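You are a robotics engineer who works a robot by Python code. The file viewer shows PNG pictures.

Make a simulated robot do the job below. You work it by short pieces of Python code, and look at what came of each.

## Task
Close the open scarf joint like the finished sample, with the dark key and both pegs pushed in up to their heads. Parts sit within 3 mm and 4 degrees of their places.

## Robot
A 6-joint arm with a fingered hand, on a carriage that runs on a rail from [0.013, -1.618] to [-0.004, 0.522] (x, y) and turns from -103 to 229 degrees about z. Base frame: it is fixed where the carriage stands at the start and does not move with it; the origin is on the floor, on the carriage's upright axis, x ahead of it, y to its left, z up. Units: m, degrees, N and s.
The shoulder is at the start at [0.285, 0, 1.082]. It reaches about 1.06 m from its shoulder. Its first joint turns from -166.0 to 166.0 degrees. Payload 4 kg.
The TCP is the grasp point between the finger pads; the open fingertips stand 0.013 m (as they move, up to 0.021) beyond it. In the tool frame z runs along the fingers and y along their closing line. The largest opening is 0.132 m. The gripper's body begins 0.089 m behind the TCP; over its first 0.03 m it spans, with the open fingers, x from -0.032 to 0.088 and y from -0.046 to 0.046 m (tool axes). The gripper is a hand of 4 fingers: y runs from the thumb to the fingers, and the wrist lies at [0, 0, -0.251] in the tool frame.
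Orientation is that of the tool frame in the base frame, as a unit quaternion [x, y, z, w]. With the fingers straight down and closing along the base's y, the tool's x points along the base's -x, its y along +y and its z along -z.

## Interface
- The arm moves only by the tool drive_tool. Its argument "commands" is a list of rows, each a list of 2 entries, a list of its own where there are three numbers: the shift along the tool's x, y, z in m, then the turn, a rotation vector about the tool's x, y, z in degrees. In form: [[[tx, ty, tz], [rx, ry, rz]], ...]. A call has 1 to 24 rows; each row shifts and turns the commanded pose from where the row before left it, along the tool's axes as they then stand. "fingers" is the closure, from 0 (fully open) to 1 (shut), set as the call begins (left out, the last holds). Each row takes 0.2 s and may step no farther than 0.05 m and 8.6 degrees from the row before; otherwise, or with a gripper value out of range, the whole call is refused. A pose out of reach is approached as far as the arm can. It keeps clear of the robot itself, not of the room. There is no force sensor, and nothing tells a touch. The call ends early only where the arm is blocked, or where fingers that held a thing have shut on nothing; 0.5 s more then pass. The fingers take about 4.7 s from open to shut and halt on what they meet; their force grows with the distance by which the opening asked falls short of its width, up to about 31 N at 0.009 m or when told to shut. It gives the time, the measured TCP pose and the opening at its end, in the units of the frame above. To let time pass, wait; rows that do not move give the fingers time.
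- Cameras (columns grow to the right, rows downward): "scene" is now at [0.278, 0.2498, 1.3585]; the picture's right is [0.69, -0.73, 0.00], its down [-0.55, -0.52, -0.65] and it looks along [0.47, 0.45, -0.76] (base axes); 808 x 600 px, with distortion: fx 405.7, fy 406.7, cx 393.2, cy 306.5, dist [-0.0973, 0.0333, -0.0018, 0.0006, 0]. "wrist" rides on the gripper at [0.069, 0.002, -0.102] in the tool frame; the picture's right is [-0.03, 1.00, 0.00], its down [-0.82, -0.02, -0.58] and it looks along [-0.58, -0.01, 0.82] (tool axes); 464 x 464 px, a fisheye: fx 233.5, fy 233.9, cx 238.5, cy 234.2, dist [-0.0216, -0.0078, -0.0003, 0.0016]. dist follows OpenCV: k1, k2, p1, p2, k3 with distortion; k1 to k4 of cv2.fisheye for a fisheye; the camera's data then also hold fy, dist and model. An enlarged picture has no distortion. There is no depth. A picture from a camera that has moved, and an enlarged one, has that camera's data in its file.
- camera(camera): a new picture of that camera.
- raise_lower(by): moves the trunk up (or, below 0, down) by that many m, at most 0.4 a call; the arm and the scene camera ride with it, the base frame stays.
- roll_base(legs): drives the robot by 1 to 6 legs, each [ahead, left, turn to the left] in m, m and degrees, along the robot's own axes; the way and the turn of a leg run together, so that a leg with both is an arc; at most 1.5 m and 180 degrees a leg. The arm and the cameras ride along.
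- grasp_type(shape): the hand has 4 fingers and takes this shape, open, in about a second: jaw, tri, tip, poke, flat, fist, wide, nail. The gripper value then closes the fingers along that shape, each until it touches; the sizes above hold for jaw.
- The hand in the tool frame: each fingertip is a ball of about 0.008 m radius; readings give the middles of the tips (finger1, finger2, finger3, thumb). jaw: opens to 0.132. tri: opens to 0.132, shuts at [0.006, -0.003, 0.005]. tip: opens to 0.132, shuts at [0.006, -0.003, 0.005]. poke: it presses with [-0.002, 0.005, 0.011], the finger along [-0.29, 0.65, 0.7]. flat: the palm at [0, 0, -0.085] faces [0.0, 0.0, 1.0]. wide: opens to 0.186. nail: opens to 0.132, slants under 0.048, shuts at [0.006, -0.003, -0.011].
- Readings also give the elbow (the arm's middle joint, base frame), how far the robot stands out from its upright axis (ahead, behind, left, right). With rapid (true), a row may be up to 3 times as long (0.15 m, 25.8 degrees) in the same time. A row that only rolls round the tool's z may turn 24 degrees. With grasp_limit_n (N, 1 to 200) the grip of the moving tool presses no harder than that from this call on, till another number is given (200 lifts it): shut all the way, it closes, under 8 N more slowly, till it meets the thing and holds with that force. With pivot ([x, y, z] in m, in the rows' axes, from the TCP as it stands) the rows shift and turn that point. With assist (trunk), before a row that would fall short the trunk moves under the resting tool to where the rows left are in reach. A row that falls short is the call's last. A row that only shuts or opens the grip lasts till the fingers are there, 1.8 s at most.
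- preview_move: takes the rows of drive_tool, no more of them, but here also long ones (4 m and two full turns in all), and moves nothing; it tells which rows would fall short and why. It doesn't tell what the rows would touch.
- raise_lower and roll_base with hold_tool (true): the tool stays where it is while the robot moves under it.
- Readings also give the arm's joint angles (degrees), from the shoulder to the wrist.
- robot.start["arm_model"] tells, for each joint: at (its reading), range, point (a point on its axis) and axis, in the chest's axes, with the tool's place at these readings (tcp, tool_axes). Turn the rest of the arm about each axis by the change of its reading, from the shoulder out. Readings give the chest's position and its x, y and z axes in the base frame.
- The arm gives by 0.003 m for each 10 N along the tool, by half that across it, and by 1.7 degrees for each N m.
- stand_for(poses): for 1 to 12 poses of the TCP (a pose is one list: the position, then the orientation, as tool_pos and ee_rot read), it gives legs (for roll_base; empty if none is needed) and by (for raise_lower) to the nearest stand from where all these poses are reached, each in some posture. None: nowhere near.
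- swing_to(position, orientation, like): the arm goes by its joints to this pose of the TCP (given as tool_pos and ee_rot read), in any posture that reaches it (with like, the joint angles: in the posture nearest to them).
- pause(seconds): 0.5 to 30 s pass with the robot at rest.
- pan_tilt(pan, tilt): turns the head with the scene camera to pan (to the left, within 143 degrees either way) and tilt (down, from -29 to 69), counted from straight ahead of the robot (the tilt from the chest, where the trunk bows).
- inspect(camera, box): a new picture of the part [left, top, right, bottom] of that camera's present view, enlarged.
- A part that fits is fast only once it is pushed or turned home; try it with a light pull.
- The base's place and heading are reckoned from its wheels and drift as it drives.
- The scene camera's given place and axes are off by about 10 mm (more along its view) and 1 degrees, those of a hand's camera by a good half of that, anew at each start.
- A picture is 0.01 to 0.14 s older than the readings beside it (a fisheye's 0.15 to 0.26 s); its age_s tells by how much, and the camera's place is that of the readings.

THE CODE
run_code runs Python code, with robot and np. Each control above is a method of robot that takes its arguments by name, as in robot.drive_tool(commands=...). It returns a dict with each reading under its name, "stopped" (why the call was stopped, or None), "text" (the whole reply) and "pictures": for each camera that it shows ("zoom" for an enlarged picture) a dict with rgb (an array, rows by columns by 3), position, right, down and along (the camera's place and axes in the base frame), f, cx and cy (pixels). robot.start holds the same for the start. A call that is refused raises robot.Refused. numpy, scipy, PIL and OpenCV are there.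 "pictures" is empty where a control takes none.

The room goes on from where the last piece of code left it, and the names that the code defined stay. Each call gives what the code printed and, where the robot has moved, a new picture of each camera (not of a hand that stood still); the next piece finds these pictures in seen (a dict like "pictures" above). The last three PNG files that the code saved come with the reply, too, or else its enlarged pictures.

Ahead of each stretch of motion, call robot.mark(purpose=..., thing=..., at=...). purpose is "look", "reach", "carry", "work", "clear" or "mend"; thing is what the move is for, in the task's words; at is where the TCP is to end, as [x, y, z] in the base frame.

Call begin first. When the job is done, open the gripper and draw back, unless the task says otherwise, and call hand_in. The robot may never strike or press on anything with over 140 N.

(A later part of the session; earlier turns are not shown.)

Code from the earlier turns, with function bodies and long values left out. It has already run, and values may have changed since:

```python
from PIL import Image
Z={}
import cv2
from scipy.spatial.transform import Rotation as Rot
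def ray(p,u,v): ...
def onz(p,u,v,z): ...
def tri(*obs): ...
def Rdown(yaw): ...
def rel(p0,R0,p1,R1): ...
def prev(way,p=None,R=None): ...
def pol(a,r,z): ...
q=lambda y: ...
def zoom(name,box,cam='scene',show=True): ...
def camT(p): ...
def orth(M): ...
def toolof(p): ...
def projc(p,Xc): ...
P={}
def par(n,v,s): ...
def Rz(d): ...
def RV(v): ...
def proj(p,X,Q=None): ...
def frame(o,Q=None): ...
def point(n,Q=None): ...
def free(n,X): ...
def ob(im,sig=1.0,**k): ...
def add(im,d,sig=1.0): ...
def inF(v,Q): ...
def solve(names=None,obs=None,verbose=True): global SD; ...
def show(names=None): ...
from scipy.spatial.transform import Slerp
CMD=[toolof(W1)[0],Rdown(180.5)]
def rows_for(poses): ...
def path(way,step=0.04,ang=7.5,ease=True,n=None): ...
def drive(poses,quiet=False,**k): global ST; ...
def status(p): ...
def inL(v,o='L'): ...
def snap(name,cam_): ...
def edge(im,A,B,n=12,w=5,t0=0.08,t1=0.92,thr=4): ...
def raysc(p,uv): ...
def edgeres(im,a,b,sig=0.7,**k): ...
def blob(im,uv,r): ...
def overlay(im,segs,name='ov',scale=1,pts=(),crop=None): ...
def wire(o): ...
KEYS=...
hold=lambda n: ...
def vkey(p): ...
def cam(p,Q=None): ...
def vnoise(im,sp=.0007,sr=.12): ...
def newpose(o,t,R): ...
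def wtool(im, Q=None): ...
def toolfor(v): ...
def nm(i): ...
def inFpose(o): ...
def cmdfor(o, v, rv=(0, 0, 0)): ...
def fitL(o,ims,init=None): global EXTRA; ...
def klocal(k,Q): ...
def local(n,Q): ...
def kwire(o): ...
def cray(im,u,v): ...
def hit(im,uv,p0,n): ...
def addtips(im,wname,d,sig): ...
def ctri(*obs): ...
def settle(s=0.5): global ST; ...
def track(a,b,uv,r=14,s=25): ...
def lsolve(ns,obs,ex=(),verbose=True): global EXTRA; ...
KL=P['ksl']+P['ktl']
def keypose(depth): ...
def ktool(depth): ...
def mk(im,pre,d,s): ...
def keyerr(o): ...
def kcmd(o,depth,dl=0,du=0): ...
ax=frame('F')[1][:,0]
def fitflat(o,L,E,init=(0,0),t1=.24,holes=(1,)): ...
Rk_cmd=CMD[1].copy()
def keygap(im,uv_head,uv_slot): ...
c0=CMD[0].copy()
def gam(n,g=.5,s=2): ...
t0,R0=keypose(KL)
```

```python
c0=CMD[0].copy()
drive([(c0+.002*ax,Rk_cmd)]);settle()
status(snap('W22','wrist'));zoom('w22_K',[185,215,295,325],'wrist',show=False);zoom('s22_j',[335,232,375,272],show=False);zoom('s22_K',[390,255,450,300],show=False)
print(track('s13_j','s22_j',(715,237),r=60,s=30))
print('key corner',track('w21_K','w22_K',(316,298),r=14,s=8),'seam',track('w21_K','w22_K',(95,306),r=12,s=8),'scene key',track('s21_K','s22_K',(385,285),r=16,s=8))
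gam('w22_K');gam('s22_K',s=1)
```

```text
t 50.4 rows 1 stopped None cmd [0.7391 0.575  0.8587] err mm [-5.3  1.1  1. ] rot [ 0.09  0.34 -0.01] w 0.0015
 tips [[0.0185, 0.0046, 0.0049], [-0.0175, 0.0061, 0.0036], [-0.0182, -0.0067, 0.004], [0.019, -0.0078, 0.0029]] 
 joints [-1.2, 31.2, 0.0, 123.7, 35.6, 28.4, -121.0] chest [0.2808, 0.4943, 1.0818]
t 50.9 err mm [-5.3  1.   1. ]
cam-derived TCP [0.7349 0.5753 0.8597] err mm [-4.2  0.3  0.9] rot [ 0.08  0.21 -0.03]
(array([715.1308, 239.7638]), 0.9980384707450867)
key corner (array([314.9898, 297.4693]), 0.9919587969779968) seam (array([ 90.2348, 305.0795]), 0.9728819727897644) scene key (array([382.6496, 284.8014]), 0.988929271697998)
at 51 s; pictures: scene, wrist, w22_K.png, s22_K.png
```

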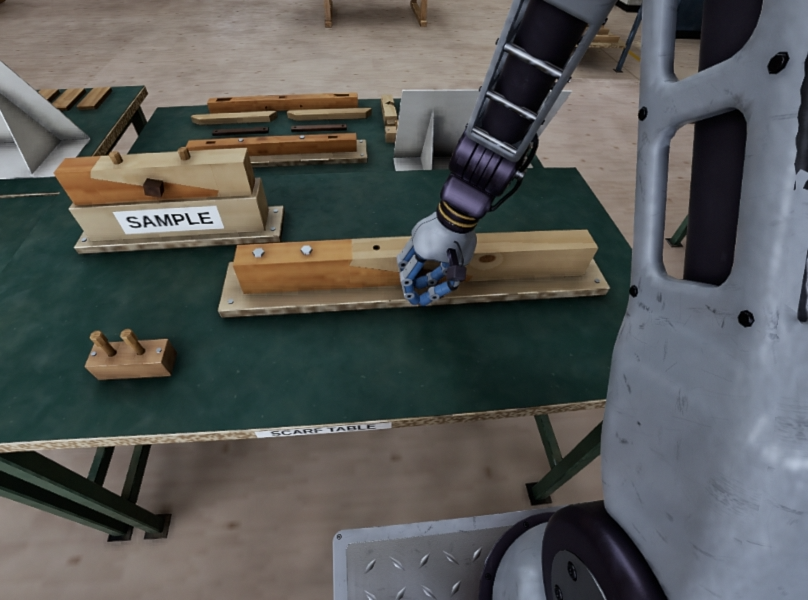

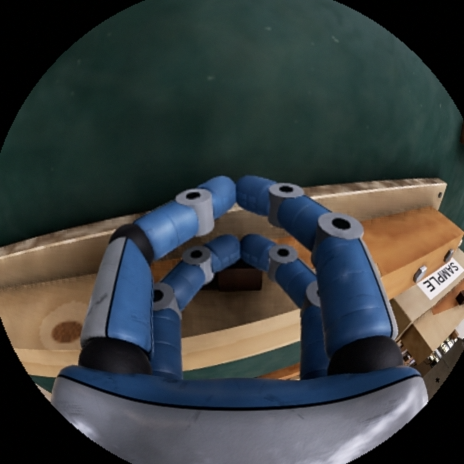

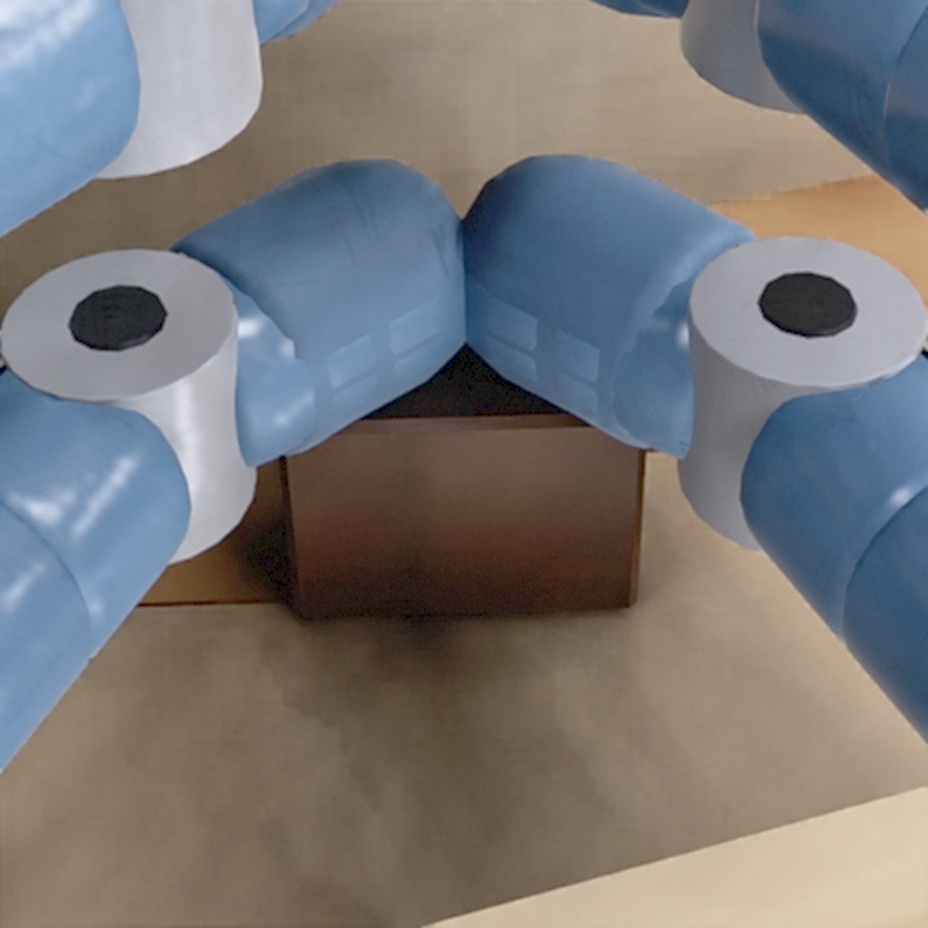

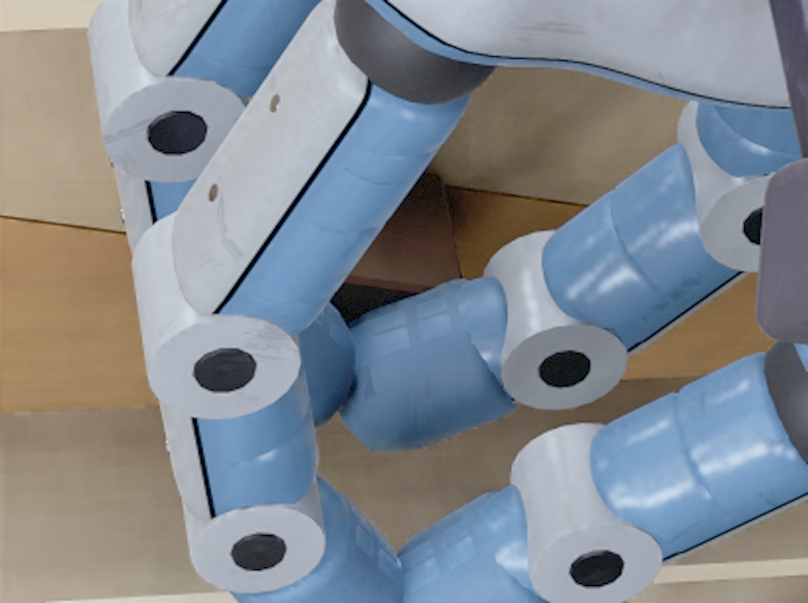

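```python
c0=CMD[0].copy();pg2=point('pg2');pg1=point('pg1');print(pg1,pg2)
Rp=Rdown(90.4);sl=Slerp([0,1],Rot.from_matrix([CMD[1],Rp]))
e=np.array([.688,.62,.92])
robot.mark(purpose='clear',thing='dark key',at=e.tolist())
drive(path([(c0-.022*ax+[0,0,.002],CMD[1]),(e,sl(.2).as_matrix())],step=.03),quiet=True)
ST=robot.grasp_type(shape='tip');print(ST['text'])
robot.mark(purpose='reach',thing='first peg',at=(pg2+[0,-.018,-.006]).tolist())
ps=path([(np.array([.665,.85,.965]),sl(.8).as_matrix()),(pg2+[0,-.018,.05],Rp)],step=.04)
t=robot.preview_move(commands=rows_for(ps))['text'];print(t)
if t.startswith('every'):
    drive(ps,fingers=0.7);settle();status(snap('W23','wrist'))
    zoom('w23_P',[160,70,320,270],'wrist');zoom('s23_P',[50,260,190,385])
```

```text
[0.6526 1.0585 0.8896] [0.6528 1.0134 0.8895]
t 52.6 rows 5 stopped None cmd [0.688 0.62  0.92 ] err mm [0.5 2.6 0.5] rot [ 0.13 -0.02 -0.03] w 0.0018
t: 53.5
tool_pos: [0.6881, 0.6225, 0.9208]
ee_rot: [0.152, 0.981, 0.117, 0.01]
gripper_width: 0.1252
shape: tip
fingertips: [[0.0175, 0.073, 0.0062], [-0.0185, 0.074, 0.0061], [-0.0174, -0.076, 0.0059], [0.0187, -0.0711, 0.0072]]
joint angles: [-9.8, 19.0, 0.0, 130.7, 27.5, 27.4, -86.4]
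elbow: [0.4564, 0.5262, 1.4703]
trunk travel left (down, up): [-0.398, 0.23]
robot x, y, heading: [-0.0047, 0.4919, 0.6]
stands out: [0.745, 0.3, 0.26, 2.34]
chest position: [0.2812, 0.4943, 1.0817]
chest axes: [[1.0, 0.0085, 0.0], [-0.0085, 1.0, 0.0], [0.0, 0.0, 1.0]]
head pan, tilt: [-5.1, 50.1]
every row is in reach
fingertips at the last pose, as now bent (base frame): [[0.726, 1.015, 0.934], [0.728, 0.979, 0.934], [0.576, 0.978, 0.934], [0.579, 1.015, 0.934]]
t 56.5 rows 12 stopped None cmd [0.6528 0.9954 0.9395] err mm [-1.7  1.5 -0.7] rot [-0.24  0.08  0.09] w 0.0391
 tips [[0.018, 0.0269, 0.0043], [-0.0179, 0.0266, 0.0056], [-0.0181, -0.0277, 0.0051], [0.0187, -0.0279, 0.005]] 
 joints [-53.1, 39.5, 0.0, 87.2, -0.1, 53.5, 53.3] chest [0.2811, 0.4943, 1.0817]
t 57.0 err mm [-1.6  1.2 -0.5]
cam-derived TCP [0.6527 0.9968 0.9389] err mm [-0.2  1.4 -0.6] rot [-0.04  0.13  0.1 ]
at 57 s; pictures: scene, wrist, w23_P.png, s23_P.png
```

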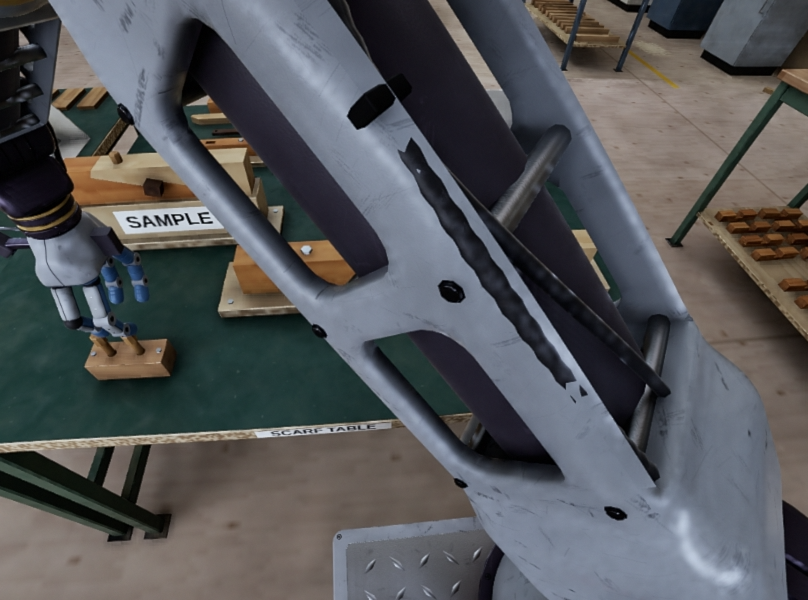

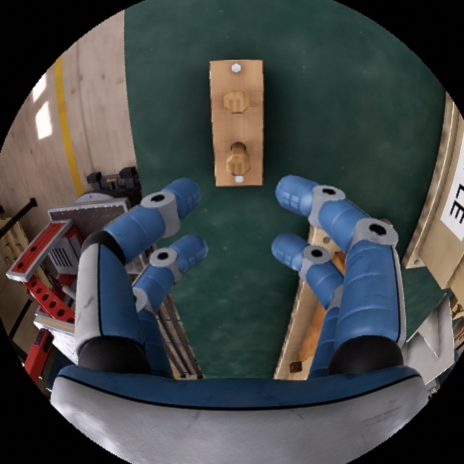

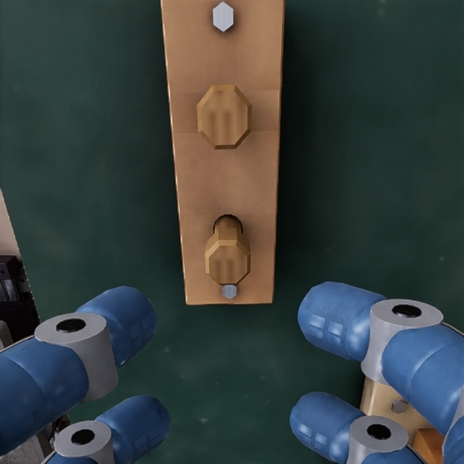

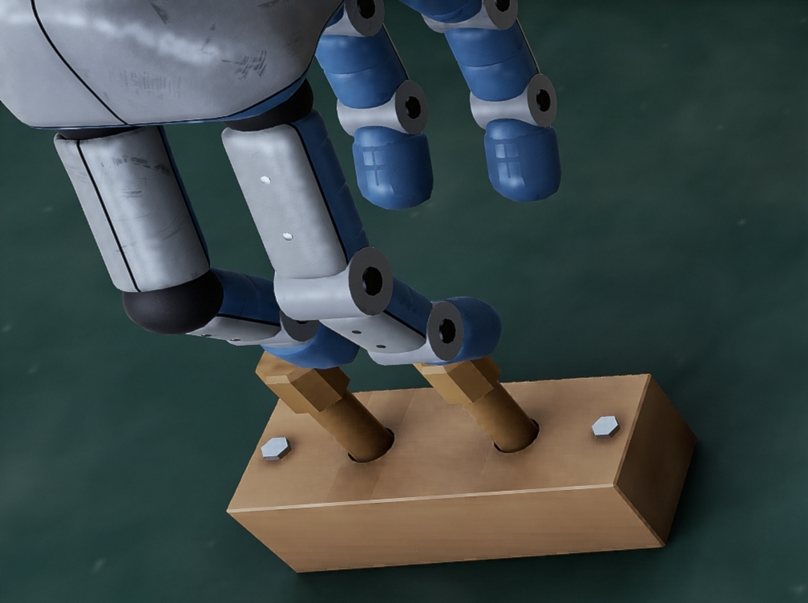

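```python
print({n:proj(Z['w23_P'],point(n))[0].round(1).tolist() for n in('hb1','hb2','pg1','pg2')})
v23=vnoise('W23');add('w23_P',{'hb1':(223,16.5),'hb2':(229.5,291.5),'pg1':(224,119),'pg2':(228,265.5)},.8)
used=lambda n:not any(n.startswith(x) for x in('L7','L8','L13','L16','L17','L18','K3','K4','KH','vw32','vw36'))
solve([n for n in P if used(n)],verbose=False);show(KEYS+v23+[n for n in P if n[:2]=='pg'])
t,R=wtool('W23');print('peg2 top in tool',R.T@(point('pg2')-t),t-CMD[0])
pg2=point('pg2')
for uv in[(353,197),(388,195),(393,242),(426,240)]: print(hit('s1_P',uv,pg2-[.009,0,0],[1,0,0])-pg2)
print([hit('w23_P',uv,pg2-[0,0,.002],[0,0,1])-pg2 for uv in[(205,262),(251,261)]])
print('shaft d',np.linalg.norm(np.subtract(*[hit('s0_pegs',uv,pg2-[0,0,.035],cray('s0_pegs',410,280)[1]) for uv in[(382,285),(436,274)]])))
print('hole d',np.linalg.norm(np.subtract(*[hit('s18_j',uv,point('F.over.n'),[0,0,1]) for uv in[(661,240),(771,240)]])))
```

```text
{'hb1': [223.3, 23.3], 'hb2': [229.8, 293.4], 'pg1': [226.3, 124.8], 'pg2': [229.2, 269.0]}
scene_tx=0.0085(0.0008); scene_rx=-0.4747(0.0381); scene_ty=0.0015(0.0006); scene_ry=1.4128(0.0627); scene_tz=-0.0032(0.0010); scene_rz=-0.4772(0.0620); wrist_tx=-0.0011(0.0005); wrist_rx=0.3390(0.0757); wrist_ty=0.0023(0.0004); wrist_ry=0.1681(0.0920); wrist_tz=-0.0040(0.0008); wrist_rz=0.0463(0.1021); zt=0.8007(0.0009); pl=0.0200(0.0003); W=0.0501(0.0001); H=0.0698(0.0002); Fx=0.8058(0.0006); Fy=0.5770(0.0006); Fyaw=0.3869(0.0809); Lx=0.6419(0.0005); Ly=0.5722(0.0005); Lyaw=9.3028(0.0807); Fs_back=0.3005(0.0005); Ls_back=-0.3306(0.0005); hs=0.0621(0.0001); vw57.0_tx=0.0002(0.0006); vw57.0_rx=-0.0274(0.1135); vw57.0_ty=-0.0005(0.0006); vw57.0_ry=0.0079(0.1118); vw57.0_tz=-0.0002(0.0006); vw57.0_rz=-0.0146(0.1136); pg1_x=0.6524(0.0008); pg1_y=1.0593(0.0007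); pg1_z=0.8893(0.0009); pg2_x=0.6528(0.0007); pg2_y=1.0141(0.0007); pg2_z=0.8893(0.0009)
peg2 top in tool [0.0179 0.0002 0.0495] [-0.      0.0008 -0.0007]
[-0.009   0.0029 -0.0011]
[-0.009  -0.0038 -0.0011]
[-0.009   0.003  -0.0172]
[-0.009  -0.0035 -0.0172]
[array([-0.0085,  0.0008, -0.002 ]), array([ 0.0085,  0.0009, -0.002 ])]
shaft d 0.012700494260999503
hole d 0.0129037683494255
at 57 s; pictures: none, as the robot has not moved
```

```python
c0=CMD[0].copy()
drive(path([(c0-[0,0,.052],Rp)],step=.02))
snap('W24','wrist');zoom('w24_P',[175,110,305,240],'wrist')
t,R=wtool('W24');print('peg2 top in tool',R.T@(point('pg2')-t),proj(Z['w24_P'],point('pg2')))
```

```text
t 58.1 rows 4 stopped None cmd [0.6528 0.9954 0.8875] err mm [0.1 1.3 0.4] rot [-0.32 -0.    0.09] w 0.0391
 tips [[0.018, 0.0269, 0.0043], [-0.0179, 0.0266, 0.0056], [-0.0181, -0.0277, 0.0051], [0.0187, -0.0279, 0.005]] 
 joints [-53.0, 43.5, 0.0, 88.7, -0.1, 48.0, 53.1] chest [0.2811, 0.4943, 1.0817]
peg2 top in tool [ 0.0178  0.0001 -0.0029] [[227.2138 336.5883]]
at 58 s; pictures: scene, wrist, w24_P.png
```

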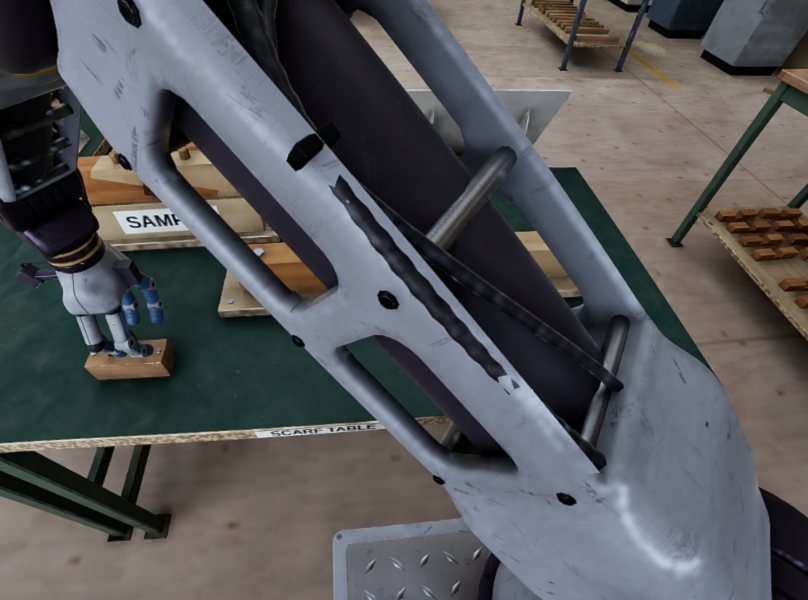

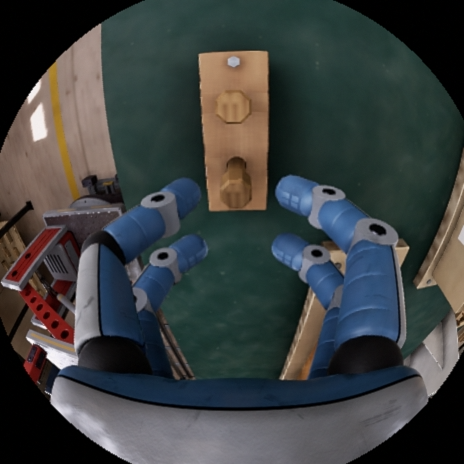

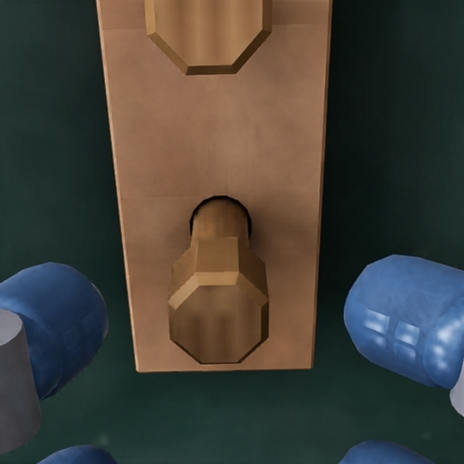

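```python
settle();status(snap('W25','wrist'));zoom('w25_P',[175,110,305,240],'wrist');zoom('s25_P',[75,280,185,385])
print(track('w24_P','w25_P',(218,325),r=55,s=20),proj(Z['w25_P'],point('pg2')))
zoom('w25_Q',[160,45,320,215],'wrist');print({n:proj(Z['w25_Q'],point(n))[0].round(1).tolist() for n in('hb1','hb2','pg1','pg2')})
```

```text
t 58.6 err mm [0.2 1.3 0.7]
cam-derived TCP [0.6529 0.9963 0.8867] err mm [ 0.   0.9 -0.8] rot [-0.14  0.08  0.12]
(array([218.3091, 334.0144]), 0.91217440366745) [[227.0016 336.091 ]]
{'hb1': [220.6, 91.5], 'hb2': [228.9, 446.1], 'pg1': [222.7, 236.9], 'pg2': [227.9, 434.9]}
at 59 s; pictures: scene, wrist, w25_P.png, s25_P.png, w25_Q.png
```

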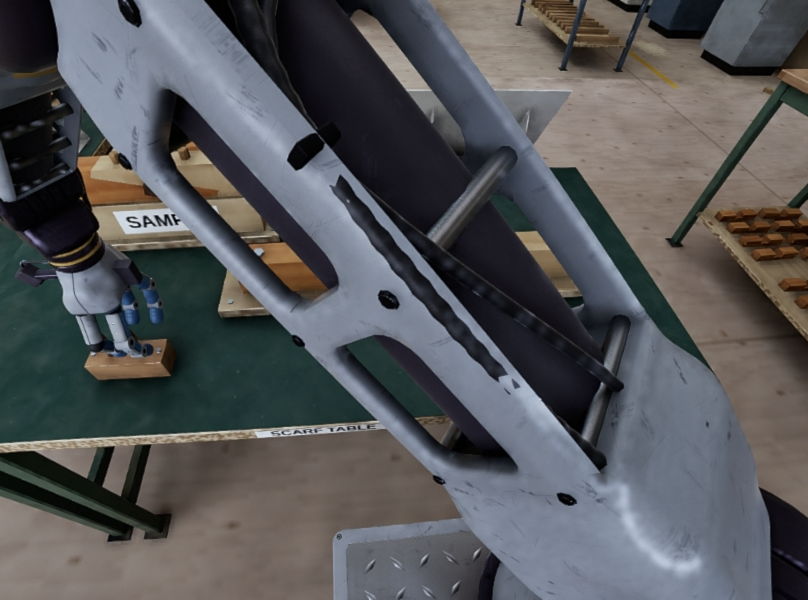

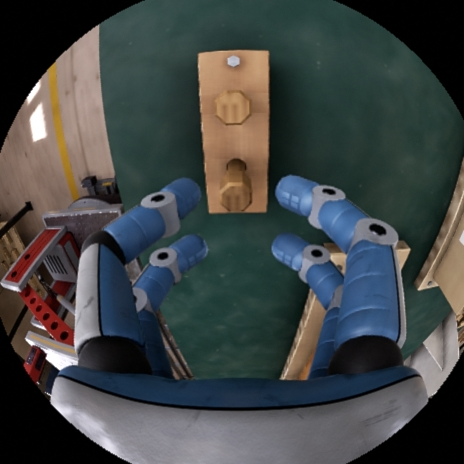

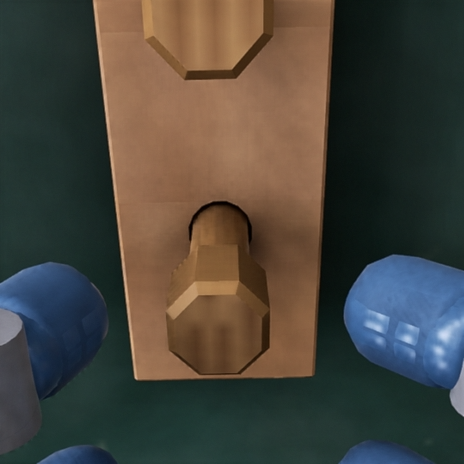

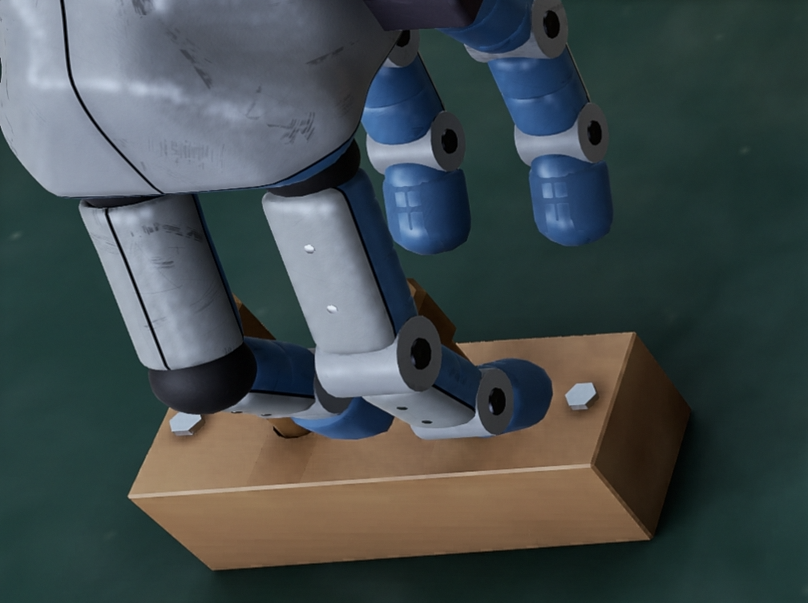

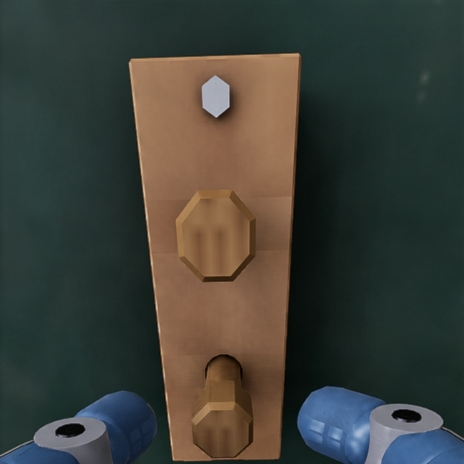

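```python
c0=CMD[0].copy()+[-.0014,0,0];cP2=c0.copy()
drive([(c0,Rp)]*6,fingers=1.0,grasp_limit_n=20);settle()
status(snap('W26','wrist'));zoom('w26_P',[175,110,305,240],'wrist');print(ST['fingertips'],ST['gripper_width'])
```

```text
t 60.2 rows 6 stopped None cmd [0.6514 0.9954 0.8875] err mm [-1.3  1.8  1.5] rot [-0.16 -0.    0.09] w 0.0102
 tips [[0.0181, 0.0158, 0.0049], [-0.018, 0.0111, 0.0054], [-0.0172, -0.008, 0.0048], [0.0192, -0.0155, 0.0064]] 
 joints [-53.1, 43.3, 0.0, 88.9, -0.1, 47.9, 53.2] chest [0.2812, 0.4943, 1.0817]
t 60.7 err mm [-1.3  1.8  1.4]
cam-derived TCP [0.6511 0.9958 0.8886] err mm [-0.3  0.4  1. ] rot [-0.21  0.09  0.  ]
[[0.0179, 0.0145, 0.005], [-0.0179, 0.0073, 0.005], [-0.0183, -0.0055, 0.0049], [0.0191, -0.0135, 0.0047]] 0.0065
at 61 s; pictures: scene, wrist, w26_P.png
```

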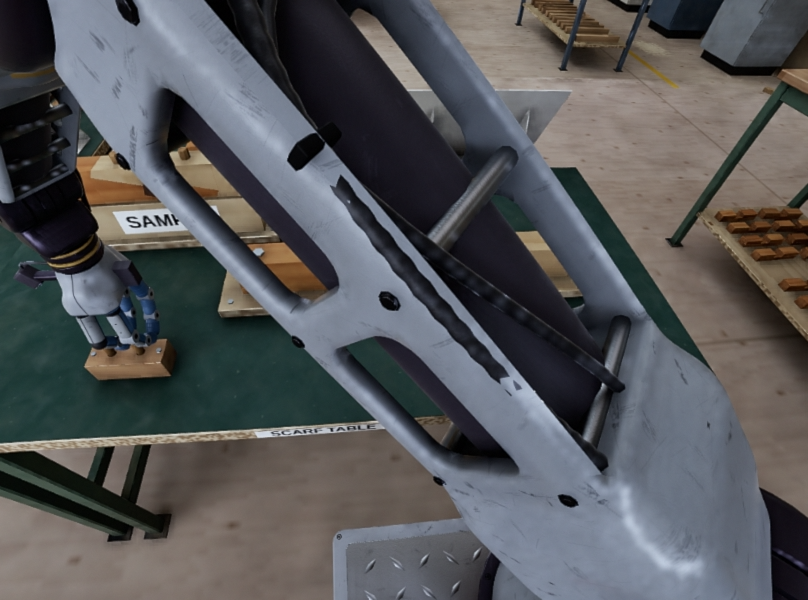

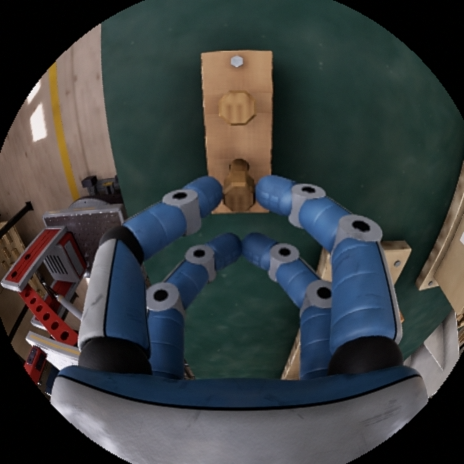

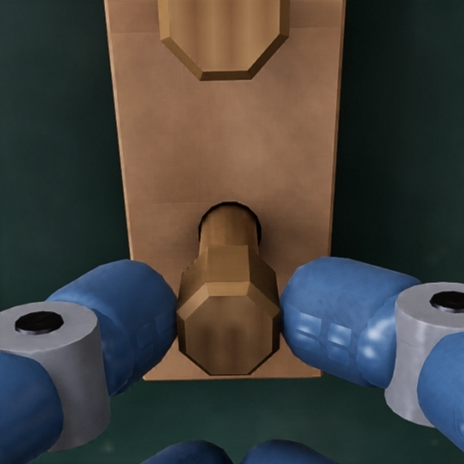

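```python
h1=point('L18.h1.c');h2=point('L18.h2.c');print(h1,h2)
c0=CMD[0].copy();ex_=Rp[:,0]
robot.mark(purpose='carry',thing='first peg',at=(h2-.018*ex_+[0,0,.016]).tolist())
lift=[(c0+[0,0,z],Rp) for z in(.007,.02,.036,.055)]
save=[CMD[0].copy(),CMD[1].copy()];CMD[0]=lift[-1][0]
ps=lift+path([(c0+[.008,-.03,.092],Rp),(np.array([.72,.78,1.012]),Rp),(h2-.018*ex_+[-.005,.03,.112],Rp),(h2-.018*ex_+[0,0,.097],Rp)],step=.042)
CMD[0]=save[0]
t=robot.preview_move(commands=rows_for(ps))['text'];print(len(ps),t)
if t.startswith('every'):
    drive(ps);settle();status(snap('W27','wrist'))
    zoom('w27_P',[175,110,305,240],'wrist');zoom('s27_P',[395,165,515,265]);zoom('s27_L',[340,205,500,325]);zoom('s27_E',[495,195,635,300],show=False)
```

```text
[0.8056 0.6392 0.8908] [0.8064 0.515  0.8908]
18 every row is in reach
fingertips at the last pose, as now bent (base frame): [[0.82, 0.517, 0.983], [0.813, 0.481, 0.983], [0.801, 0.48, 0.984], [0.793, 0.517, 0.984]]
t 64.8 rows 18 stopped None cmd [0.8065 0.497  0.9878] err mm [-1.5  1.4  0.1] rot [0.   0.   0.09] w 0.0073
 tips [[0.0188, 0.0138, 0.0043], [-0.0176, 0.0061, 0.0053], [-0.018, -0.0046, 0.0055], [0.0191, -0.0121, 0.0049]] 
 joints [0.1, 24.5, 0.0, 105.7, 0.0, 49.9, 0.0] chest [0.2812, 0.4944, 1.0816]
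t 65.3 err mm [-1.5  1.8  0.3]
cam-derived TCP [0.8057 0.4986 0.9877] err mm [-0.8  1.6 -0.1] rot [-0.07  0.01  0.02]
at 65 s; pictures: scene, wrist, w27_P.png, s27_P.png, s27_L.png
```

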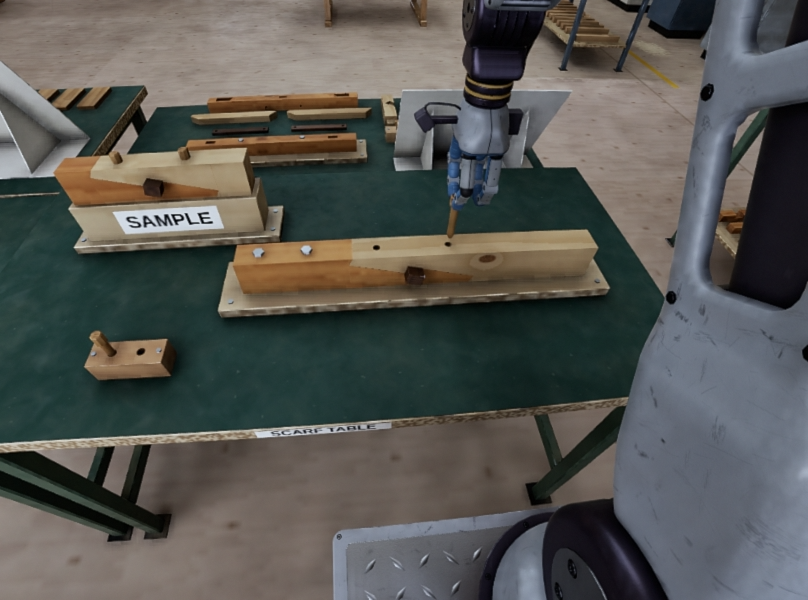

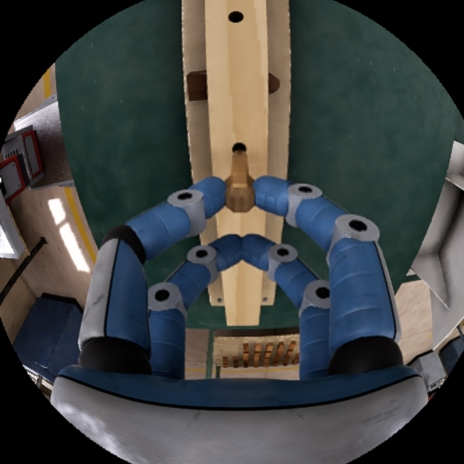

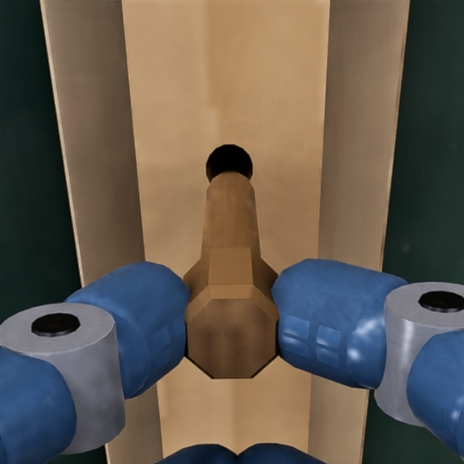

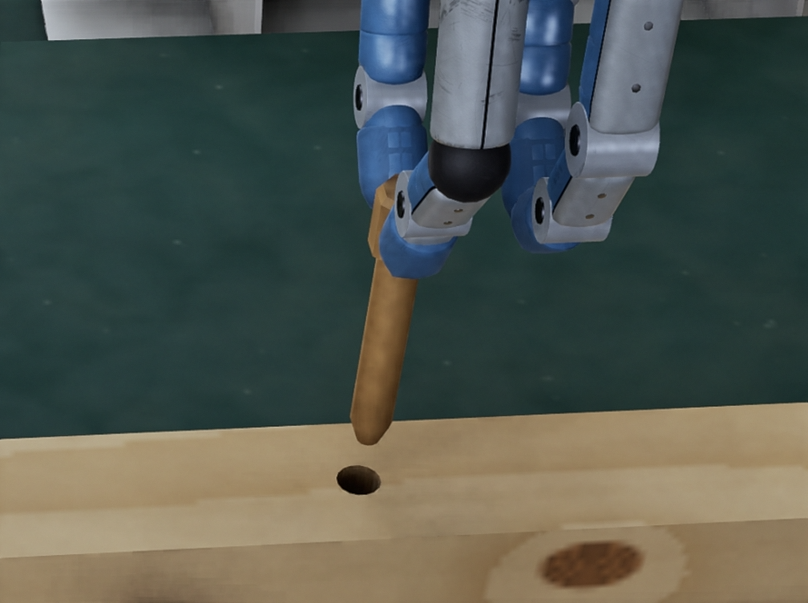

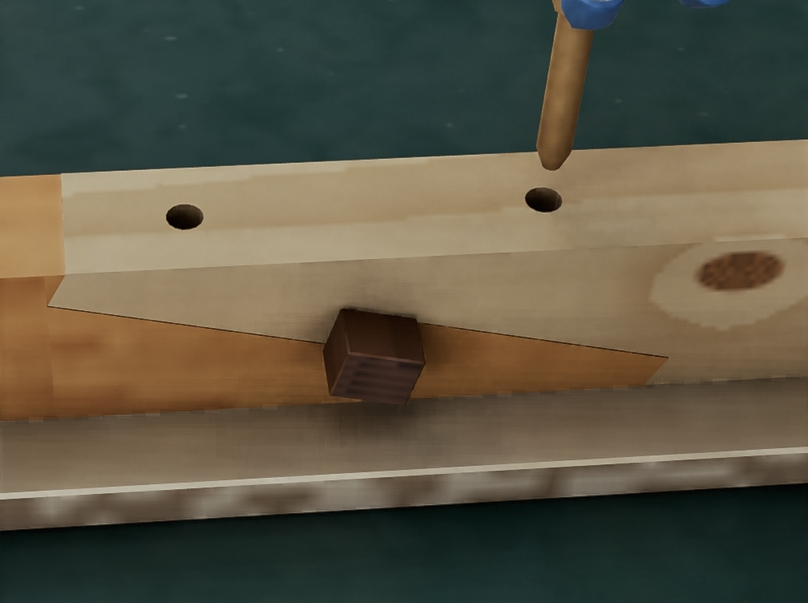

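```python
fitflat('L27','s27_L','s27_E',(0,0),t1=.3,holes=(1,2));h1=point('L27.h1.c');h2=point('L27.h2.c')
def alignw(im,pts,o='L27'):
    ns=vnoise(im)
    ex=[edgeres(im,o+'.tb.n',o+'.bt.n',t0=.03,t1=.42,n=10,w=3,thr=2),edgeres(im,o+'.tb.f',o+'.bt.f',t0=.03,t1=.42,n=10,w=3,thr=2)]
    lsolve(ns,pts,ex);show(ns)
alignw('W27',[('W27','L27.h1.c',blob('W27',(236,17),11),.5),('w27_P','L27.h2.c',np.array([229.3,167.]),1.5)])
def mids(im,A,B,r=.0062,w=7,n=8):
    pc,_=cam(Z[im]);s=np.cross(B-A,A-pc);s/=np.linalg.norm(s);out=[]
    for t in np.linspace(0,1,n):
        a=edge(im,A+s*r,B+s*r,n=1,t0=t,t1=t,w=w,thr=2);b=edge(im,A-s*r,B-s*r,n=1,t0=t,t1=t,w=w,thr=2)
        if len(a) and len(b):
            nn=np.cross(s,B-A);pa,pb=hit(im,a[0],A,nn),hit(im,b[0],A,nn);out.append([(pa[2]+pb[2])/2,((pa+pb)/2-A)@s,(pa-pb)@s])
    return s,np.array(out)
for im,z0,z1 in(('s27_P',.028,.07),('w27_P',.03,.07)):
    s,m=mids(im,h2+[0,0,z0],h2+[0,0,z1]);print(im,s);print(((m-[h2[2],0,0])*1e3).round(2).T)
t,R=wtool('W27');print('top',(hit('w27_P',(232,338),t+[0,0,.0025],[0,0,1])-h2)*1e3,'tip',(hit('s27_P',(368,438),h2,[1,0,0])-h2)*1e3)
```

```text
edge rms 0.18
L27 in F mm [0.6  0.21 0.05] rot [-0.01 -0.05 -0.01]
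W27 rms 0.02 mean [-0. -0.] []
w27_P rms 2.22 mean [-1.8  1.3] []
vw65.3_tx=0.0003(0.0004); vw65.3_rx=-0.1183(0.1273); vw65.3_ty=-0.0013(0.0006); vw65.3_ry=-0.0336(0.1046); vw65.3_tz=0.0001(0.0005); vw65.3_rz=-0.0005(0.0948)
s27_P [ 0.2849  0.9586 -0.    ]
[[27.99 33.99 39.99 45.99 51.99 57.99 63.98 69.99]
 [-0.44 -0.39 -0.49 -0.49 -0.51 -0.48 -0.55 -0.5 ]
 [12.12 12.06 12.15 12.11 12.17 12.1  12.15 12.05]]
w27_P [ 1.      0.0084 -0.    ]
[[30.11 35.81 41.65 47.23 52.93 58.65 64.36 69.79]
 [ 0.43  0.35  0.73  0.28  0.23  0.19  0.15 -0.  ]
 [11.78 11.83 10.99 11.84 11.87 11.88 11.85 13.99]]
top [ 0.0838 -0.7393 99.8973] tip [ 0.     -0.71   15.7003]
at 65 s; pictures: none, as the robot has not moved
```

```python
cI=CMD[0].copy()+[.0001,.00045,0]
robot.mark(purpose='work',thing='first peg',at=(cI-[0,0,.080]).tolist())
drive([(cI-[0,0,d],Rp) for d in(.005,.012,.019,.026,.034,.042)]);settle();status(snap('W28','wrist'))
zoom('w28_P',[175,110,305,240],'wrist');zoom('s28_P',[395,175,515,275])
print(track('w27_P','w28_P',(232,330),r=45,s=15))
```

```text
t 66.9 rows 6 stopped None cmd [0.8066 0.4974 0.9458] err mm [0.3 0.8 1.4] rot [-0.16 -0.    0.09] w 0.0073
 tips [[0.0188, 0.0138, 0.0043], [-0.0176, 0.0061, 0.0053], [-0.018, -0.0046, 0.0055], [0.0191, -0.0121, 0.0049]] 
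 joints [0.0, 27.9, 0.0, 107.7, -0.2, 44.4, 0.2] chest [0.2812, 0.4943, 1.0817]
t 67.4 err mm [0.4 1.1 1.5]
cam-derived TCP [0.8056 0.4982 0.9453] err mm [-1.   0.8 -0.5] rot [-0.15  0.05  0.02]
(array([231.6367, 330.1792]), 0.9562710523605347)
at 67 s; pictures: scene, wrist, w28_P.png, s28_P.png
```

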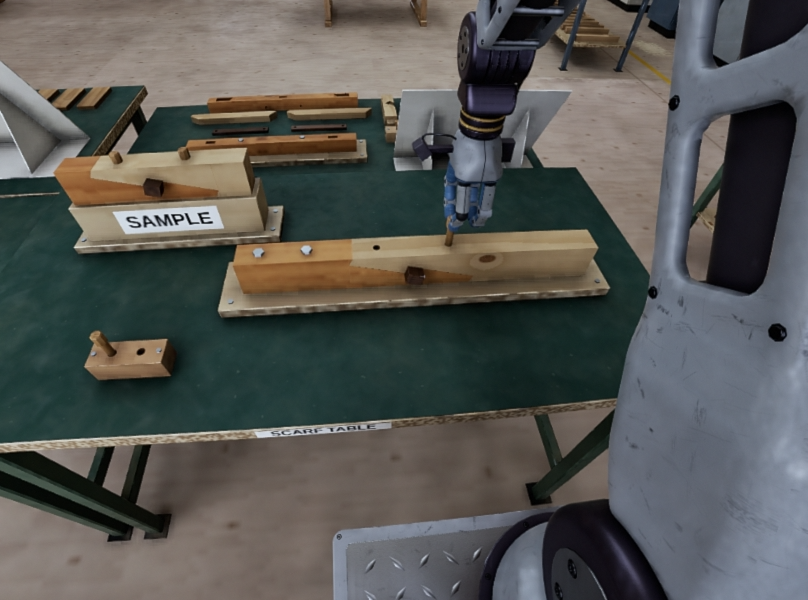

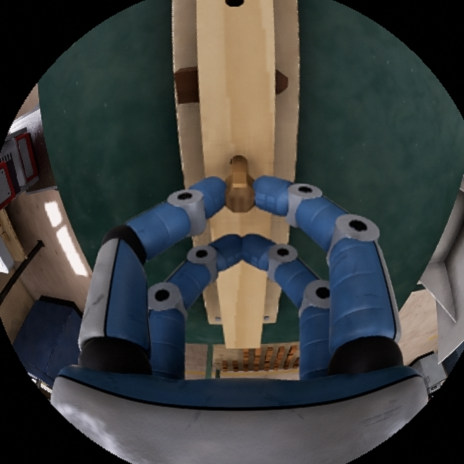

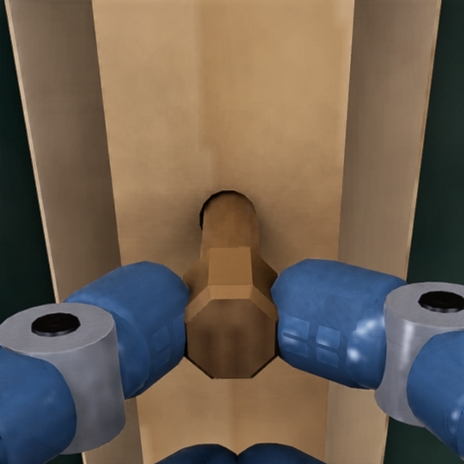

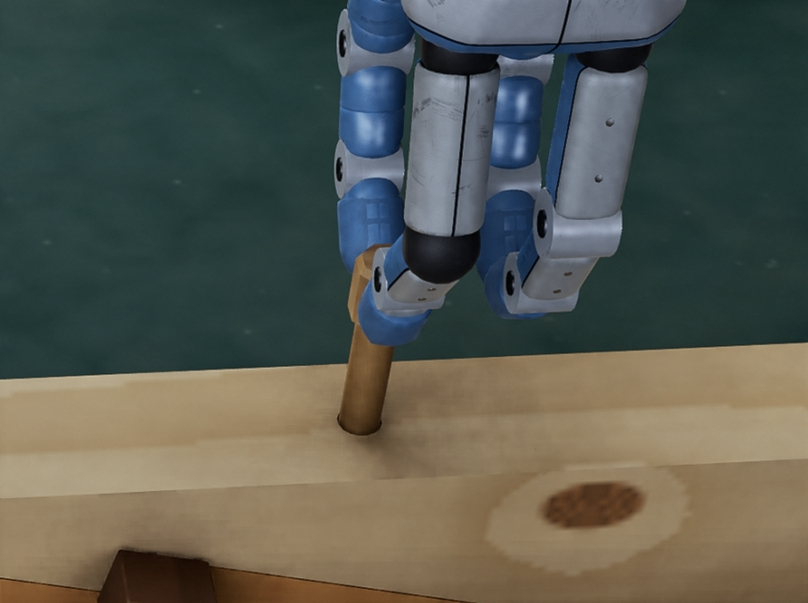

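```python
cI=cI+[-.0005,0,0]
drive([(cI-[0,0,d],Rp) for d in(.049,.057,.064,.071,.077,.081)]);settle();status(snap('W29','wrist'))
zoom('w29_P',[175,110,305,240],'wrist');zoom('s29_P',[420,215,480,260])
print(track('w27_P','w29_P',(232,330),r=45,s=15))
```

```text
t 68.9 rows 6 stopped None cmd [0.8061 0.4974 0.9068] err mm [-0.9  1.6 -0.3] rot [-0.16 -0.    0.09] w 0.0068
 tips [[0.0188, 0.0138, 0.0043], [-0.0176, 0.0061, 0.0053], [-0.018, -0.0046, 0.0055], [0.0192, -0.013, 0.0055]] 
 joints [-0.1, 31.5, 0.0, 109.2, -0.2, 39.4, 0.3] chest [0.2811, 0.4943, 1.0817]
t 69.4 err mm [-0.8  1.6 -0.3]
cam-derived TCP [0.805  0.4994 0.9063] err mm [-1.1  2.  -0.5] rot [-0.2   0.11  0.05]
(array([230.6847, 330.1137]), 0.3946397602558136)
at 69 s; pictures: scene, wrist, w29_P.png, s29_P.png
```

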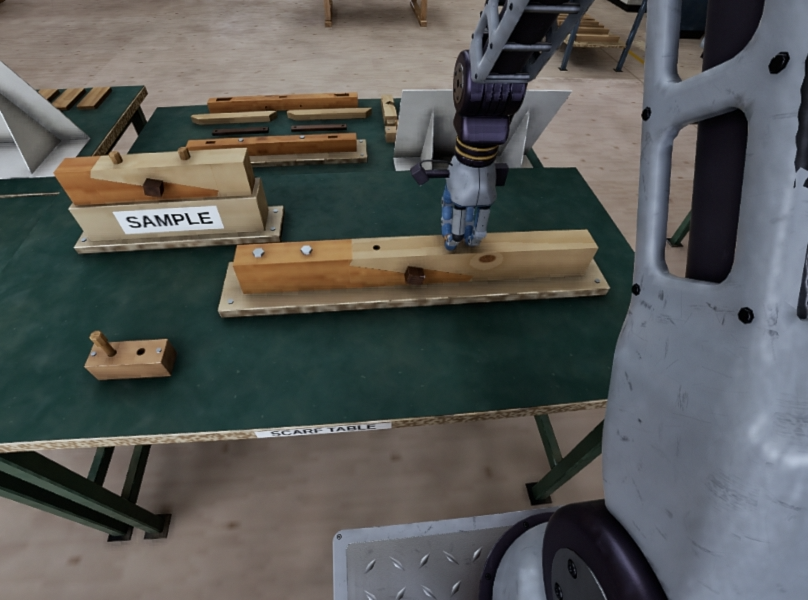

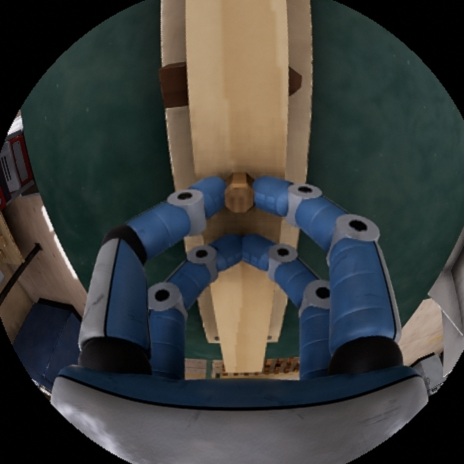

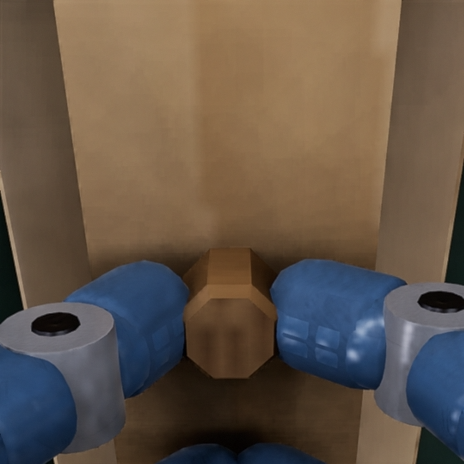

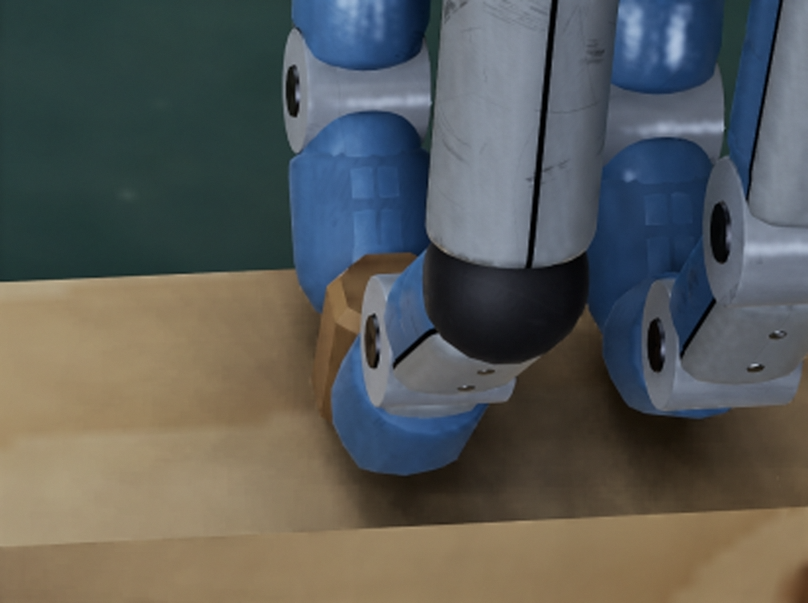

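```python
drive([(cI-[0,0,.0835],Rp)]);settle();status(snap('W30','wrist'))
zoom('w30_P',[175,110,305,240],'wrist',show=False);zoom('s30_P',[420,215,480,260])
print(track('w29_P','w30_P',(232,330),r=45,s=15),'head',track('s29_P','s30_P',(340,300),r=14,s=15),'finger',track('s29_P','s30_P',(720,230),r=30,s=25))
```

```text
t 69.8 rows 1 stopped None cmd [0.8061 0.4974 0.9043] err mm [-0.6  1.2  1.7] rot [-0.16 -0.    0.09] w 0.0069
 tips [[0.0188, 0.0138, 0.0043], [-0.0176, 0.0061, 0.0053], [-0.018, -0.0046, 0.0055], [0.0192, -0.013, 0.0055]] 
 joints [0.0, 31.5, 0.0, 109.2, -0.1, 39.3, 0.1] chest [0.281, 0.4944, 1.0817]
t 70.3 err mm [-0.6  1.2  1.7]
cam-derived TCP [0.8061 0.4977 0.9055] err mm [0.1 0.3 1.2] rot [0.02 0.06 0.05]
(array([232.3783, 330.0919]), 0.9854885935783386) head (array([342.2064, 298.8983]), 0.9735106229782104) finger (array([723.8926, 231.9838]), 0.992759108543396)
at 70 s; pictures: scene, wrist, s30_P.png
```

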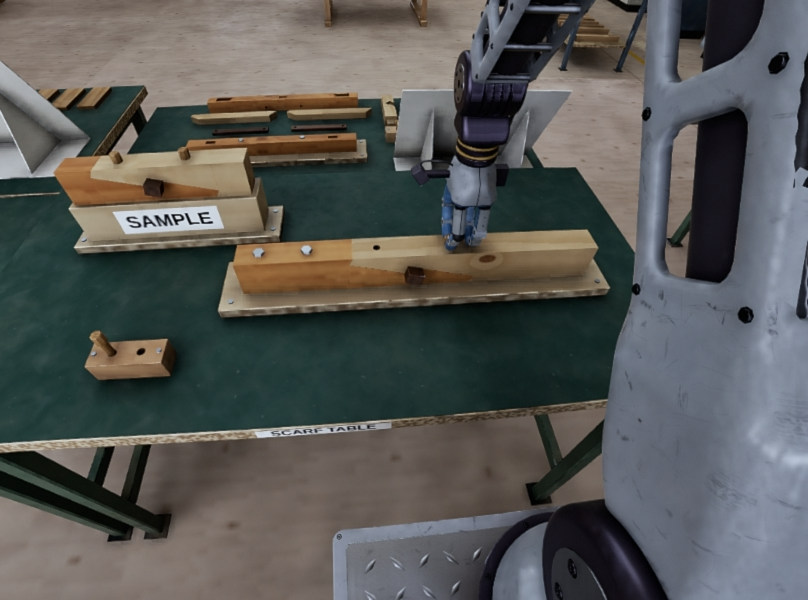

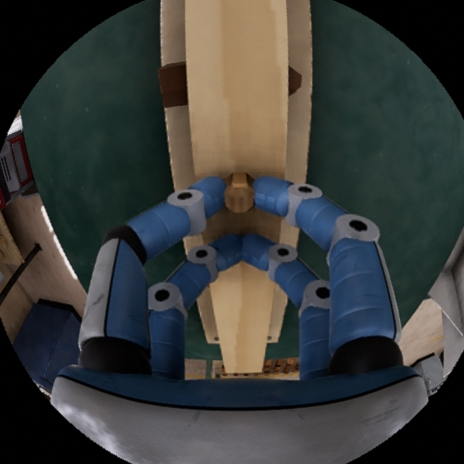

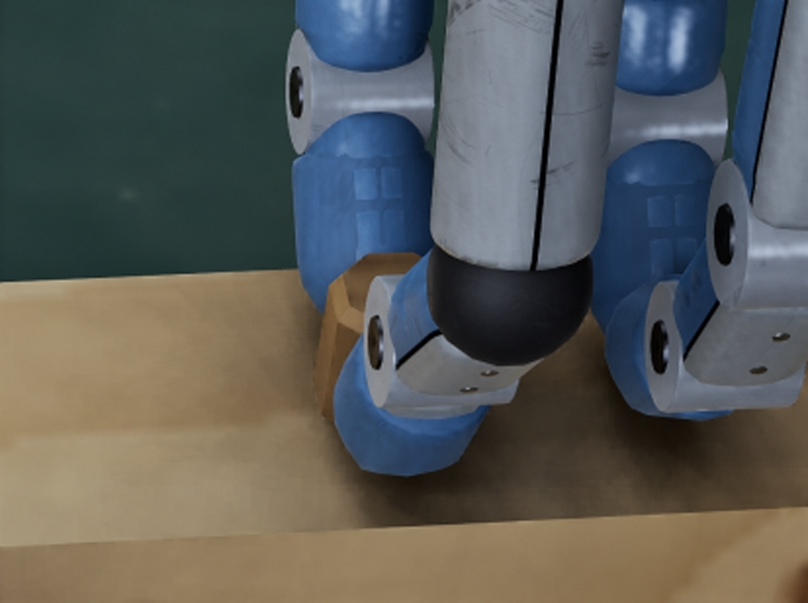

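```python
c0=CMD[0].copy()
robot.mark(purpose='clear',thing='first peg',at=(c0+[0,.02,.05]).tolist())
drive([(c0+[0,0,.0015],Rp)]*3,fingers=0.72)
drive(path([(c0+[0,0,.03],Rp),(c0+[-.006,.025,.05],Rp)],step=.025),quiet=True)
zoom('s31_P',[420,215,480,260]);zoom('s31_Q',[78,315,182,390],show=False);m=track('s1_P','s31_Q',(144,171),r=45);print(m)
cP1=cP2+point('pg1')-point('pg2')
ps=path([(np.array([.70,.85,.965]),Rp),(cP1+[.002,-.025,.06],Rp),(cP1+[0,0,.028],Rp),(cP1,Rp)],step=.04)
t=robot.preview_move(commands=rows_for(ps))['text'];print(len(ps),t)
if t.startswith('every') and np.linalg.norm(m[0]-[144,171])<5:
    robot.mark(purpose='reach',thing='second peg',at=cP1.tolist())
    drive(ps);settle();status(snap('W32','wrist'));zoom('w32_P',[175,110,305,240],'wrist')
    print(track('w25_P','w32_P',(218,334),r=48,s=20))
```

```text
t 71.3 rows 3 stopped None cmd [0.8061 0.4974 0.9058] err mm [0.  0.1 0.7] rot [-0.16 -0.    0.09] w 0.0194
 tips [[0.0183, 0.0202, 0.006], [-0.0176, 0.0129, 0.0051], [-0.0178, -0.0102, 0.0047], [0.0189, -0.0203, 0.0044]] 
 joints [0.0, 31.5, 0.0, 109.1, -0.2, 39.4, 0.2] chest [0.2812, 0.4943, 1.0817]
t 72.5 rows 3 stopped None cmd [0.8001 0.5224 0.9543] err mm [0.1 1.8 0.2] rot [-0.32 -0.    0.09] w 0.0367
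(array([143.6103, 171.2212]), 0.9950032830238342)
16 every row is in reach
fingertips at the last pose, as now bent (base frame): [[0.677, 1.06, 0.883], [0.678, 1.024, 0.883], [0.625, 1.024, 0.883], [0.624, 1.061, 0.883]]
t 76.2 rows 16 stopped None cmd [0.651  1.0406 0.8875] err mm [-0.9 -0.4 -0.3] rot [-0.32 -0.    0.09] w 0.0367
 tips [[0.0177, 0.0271, 0.0055], [-0.0183, 0.0271, 0.0046], [-0.0173, -0.0266, 0.0057], [0.0187, -0.0253, 0.0055]] 
 joints [-55.5, 47.6, 0.0, 80.4, -0.1, 52.2, 55.7] chest [0.2811, 0.4943, 1.0817]
t 76.7 err mm [ 0.3  1.4 -1.2]
cam-derived TCP [0.65   1.0404 0.8866] err mm [-1.1 -0.2 -1. ] rot [-0.14  0.03  0.11]
(array([233.172 , 337.9024]), 0.7752257585525513)
at 77 s; pictures: scene, wrist, s31_P.png, w32_P.png
```

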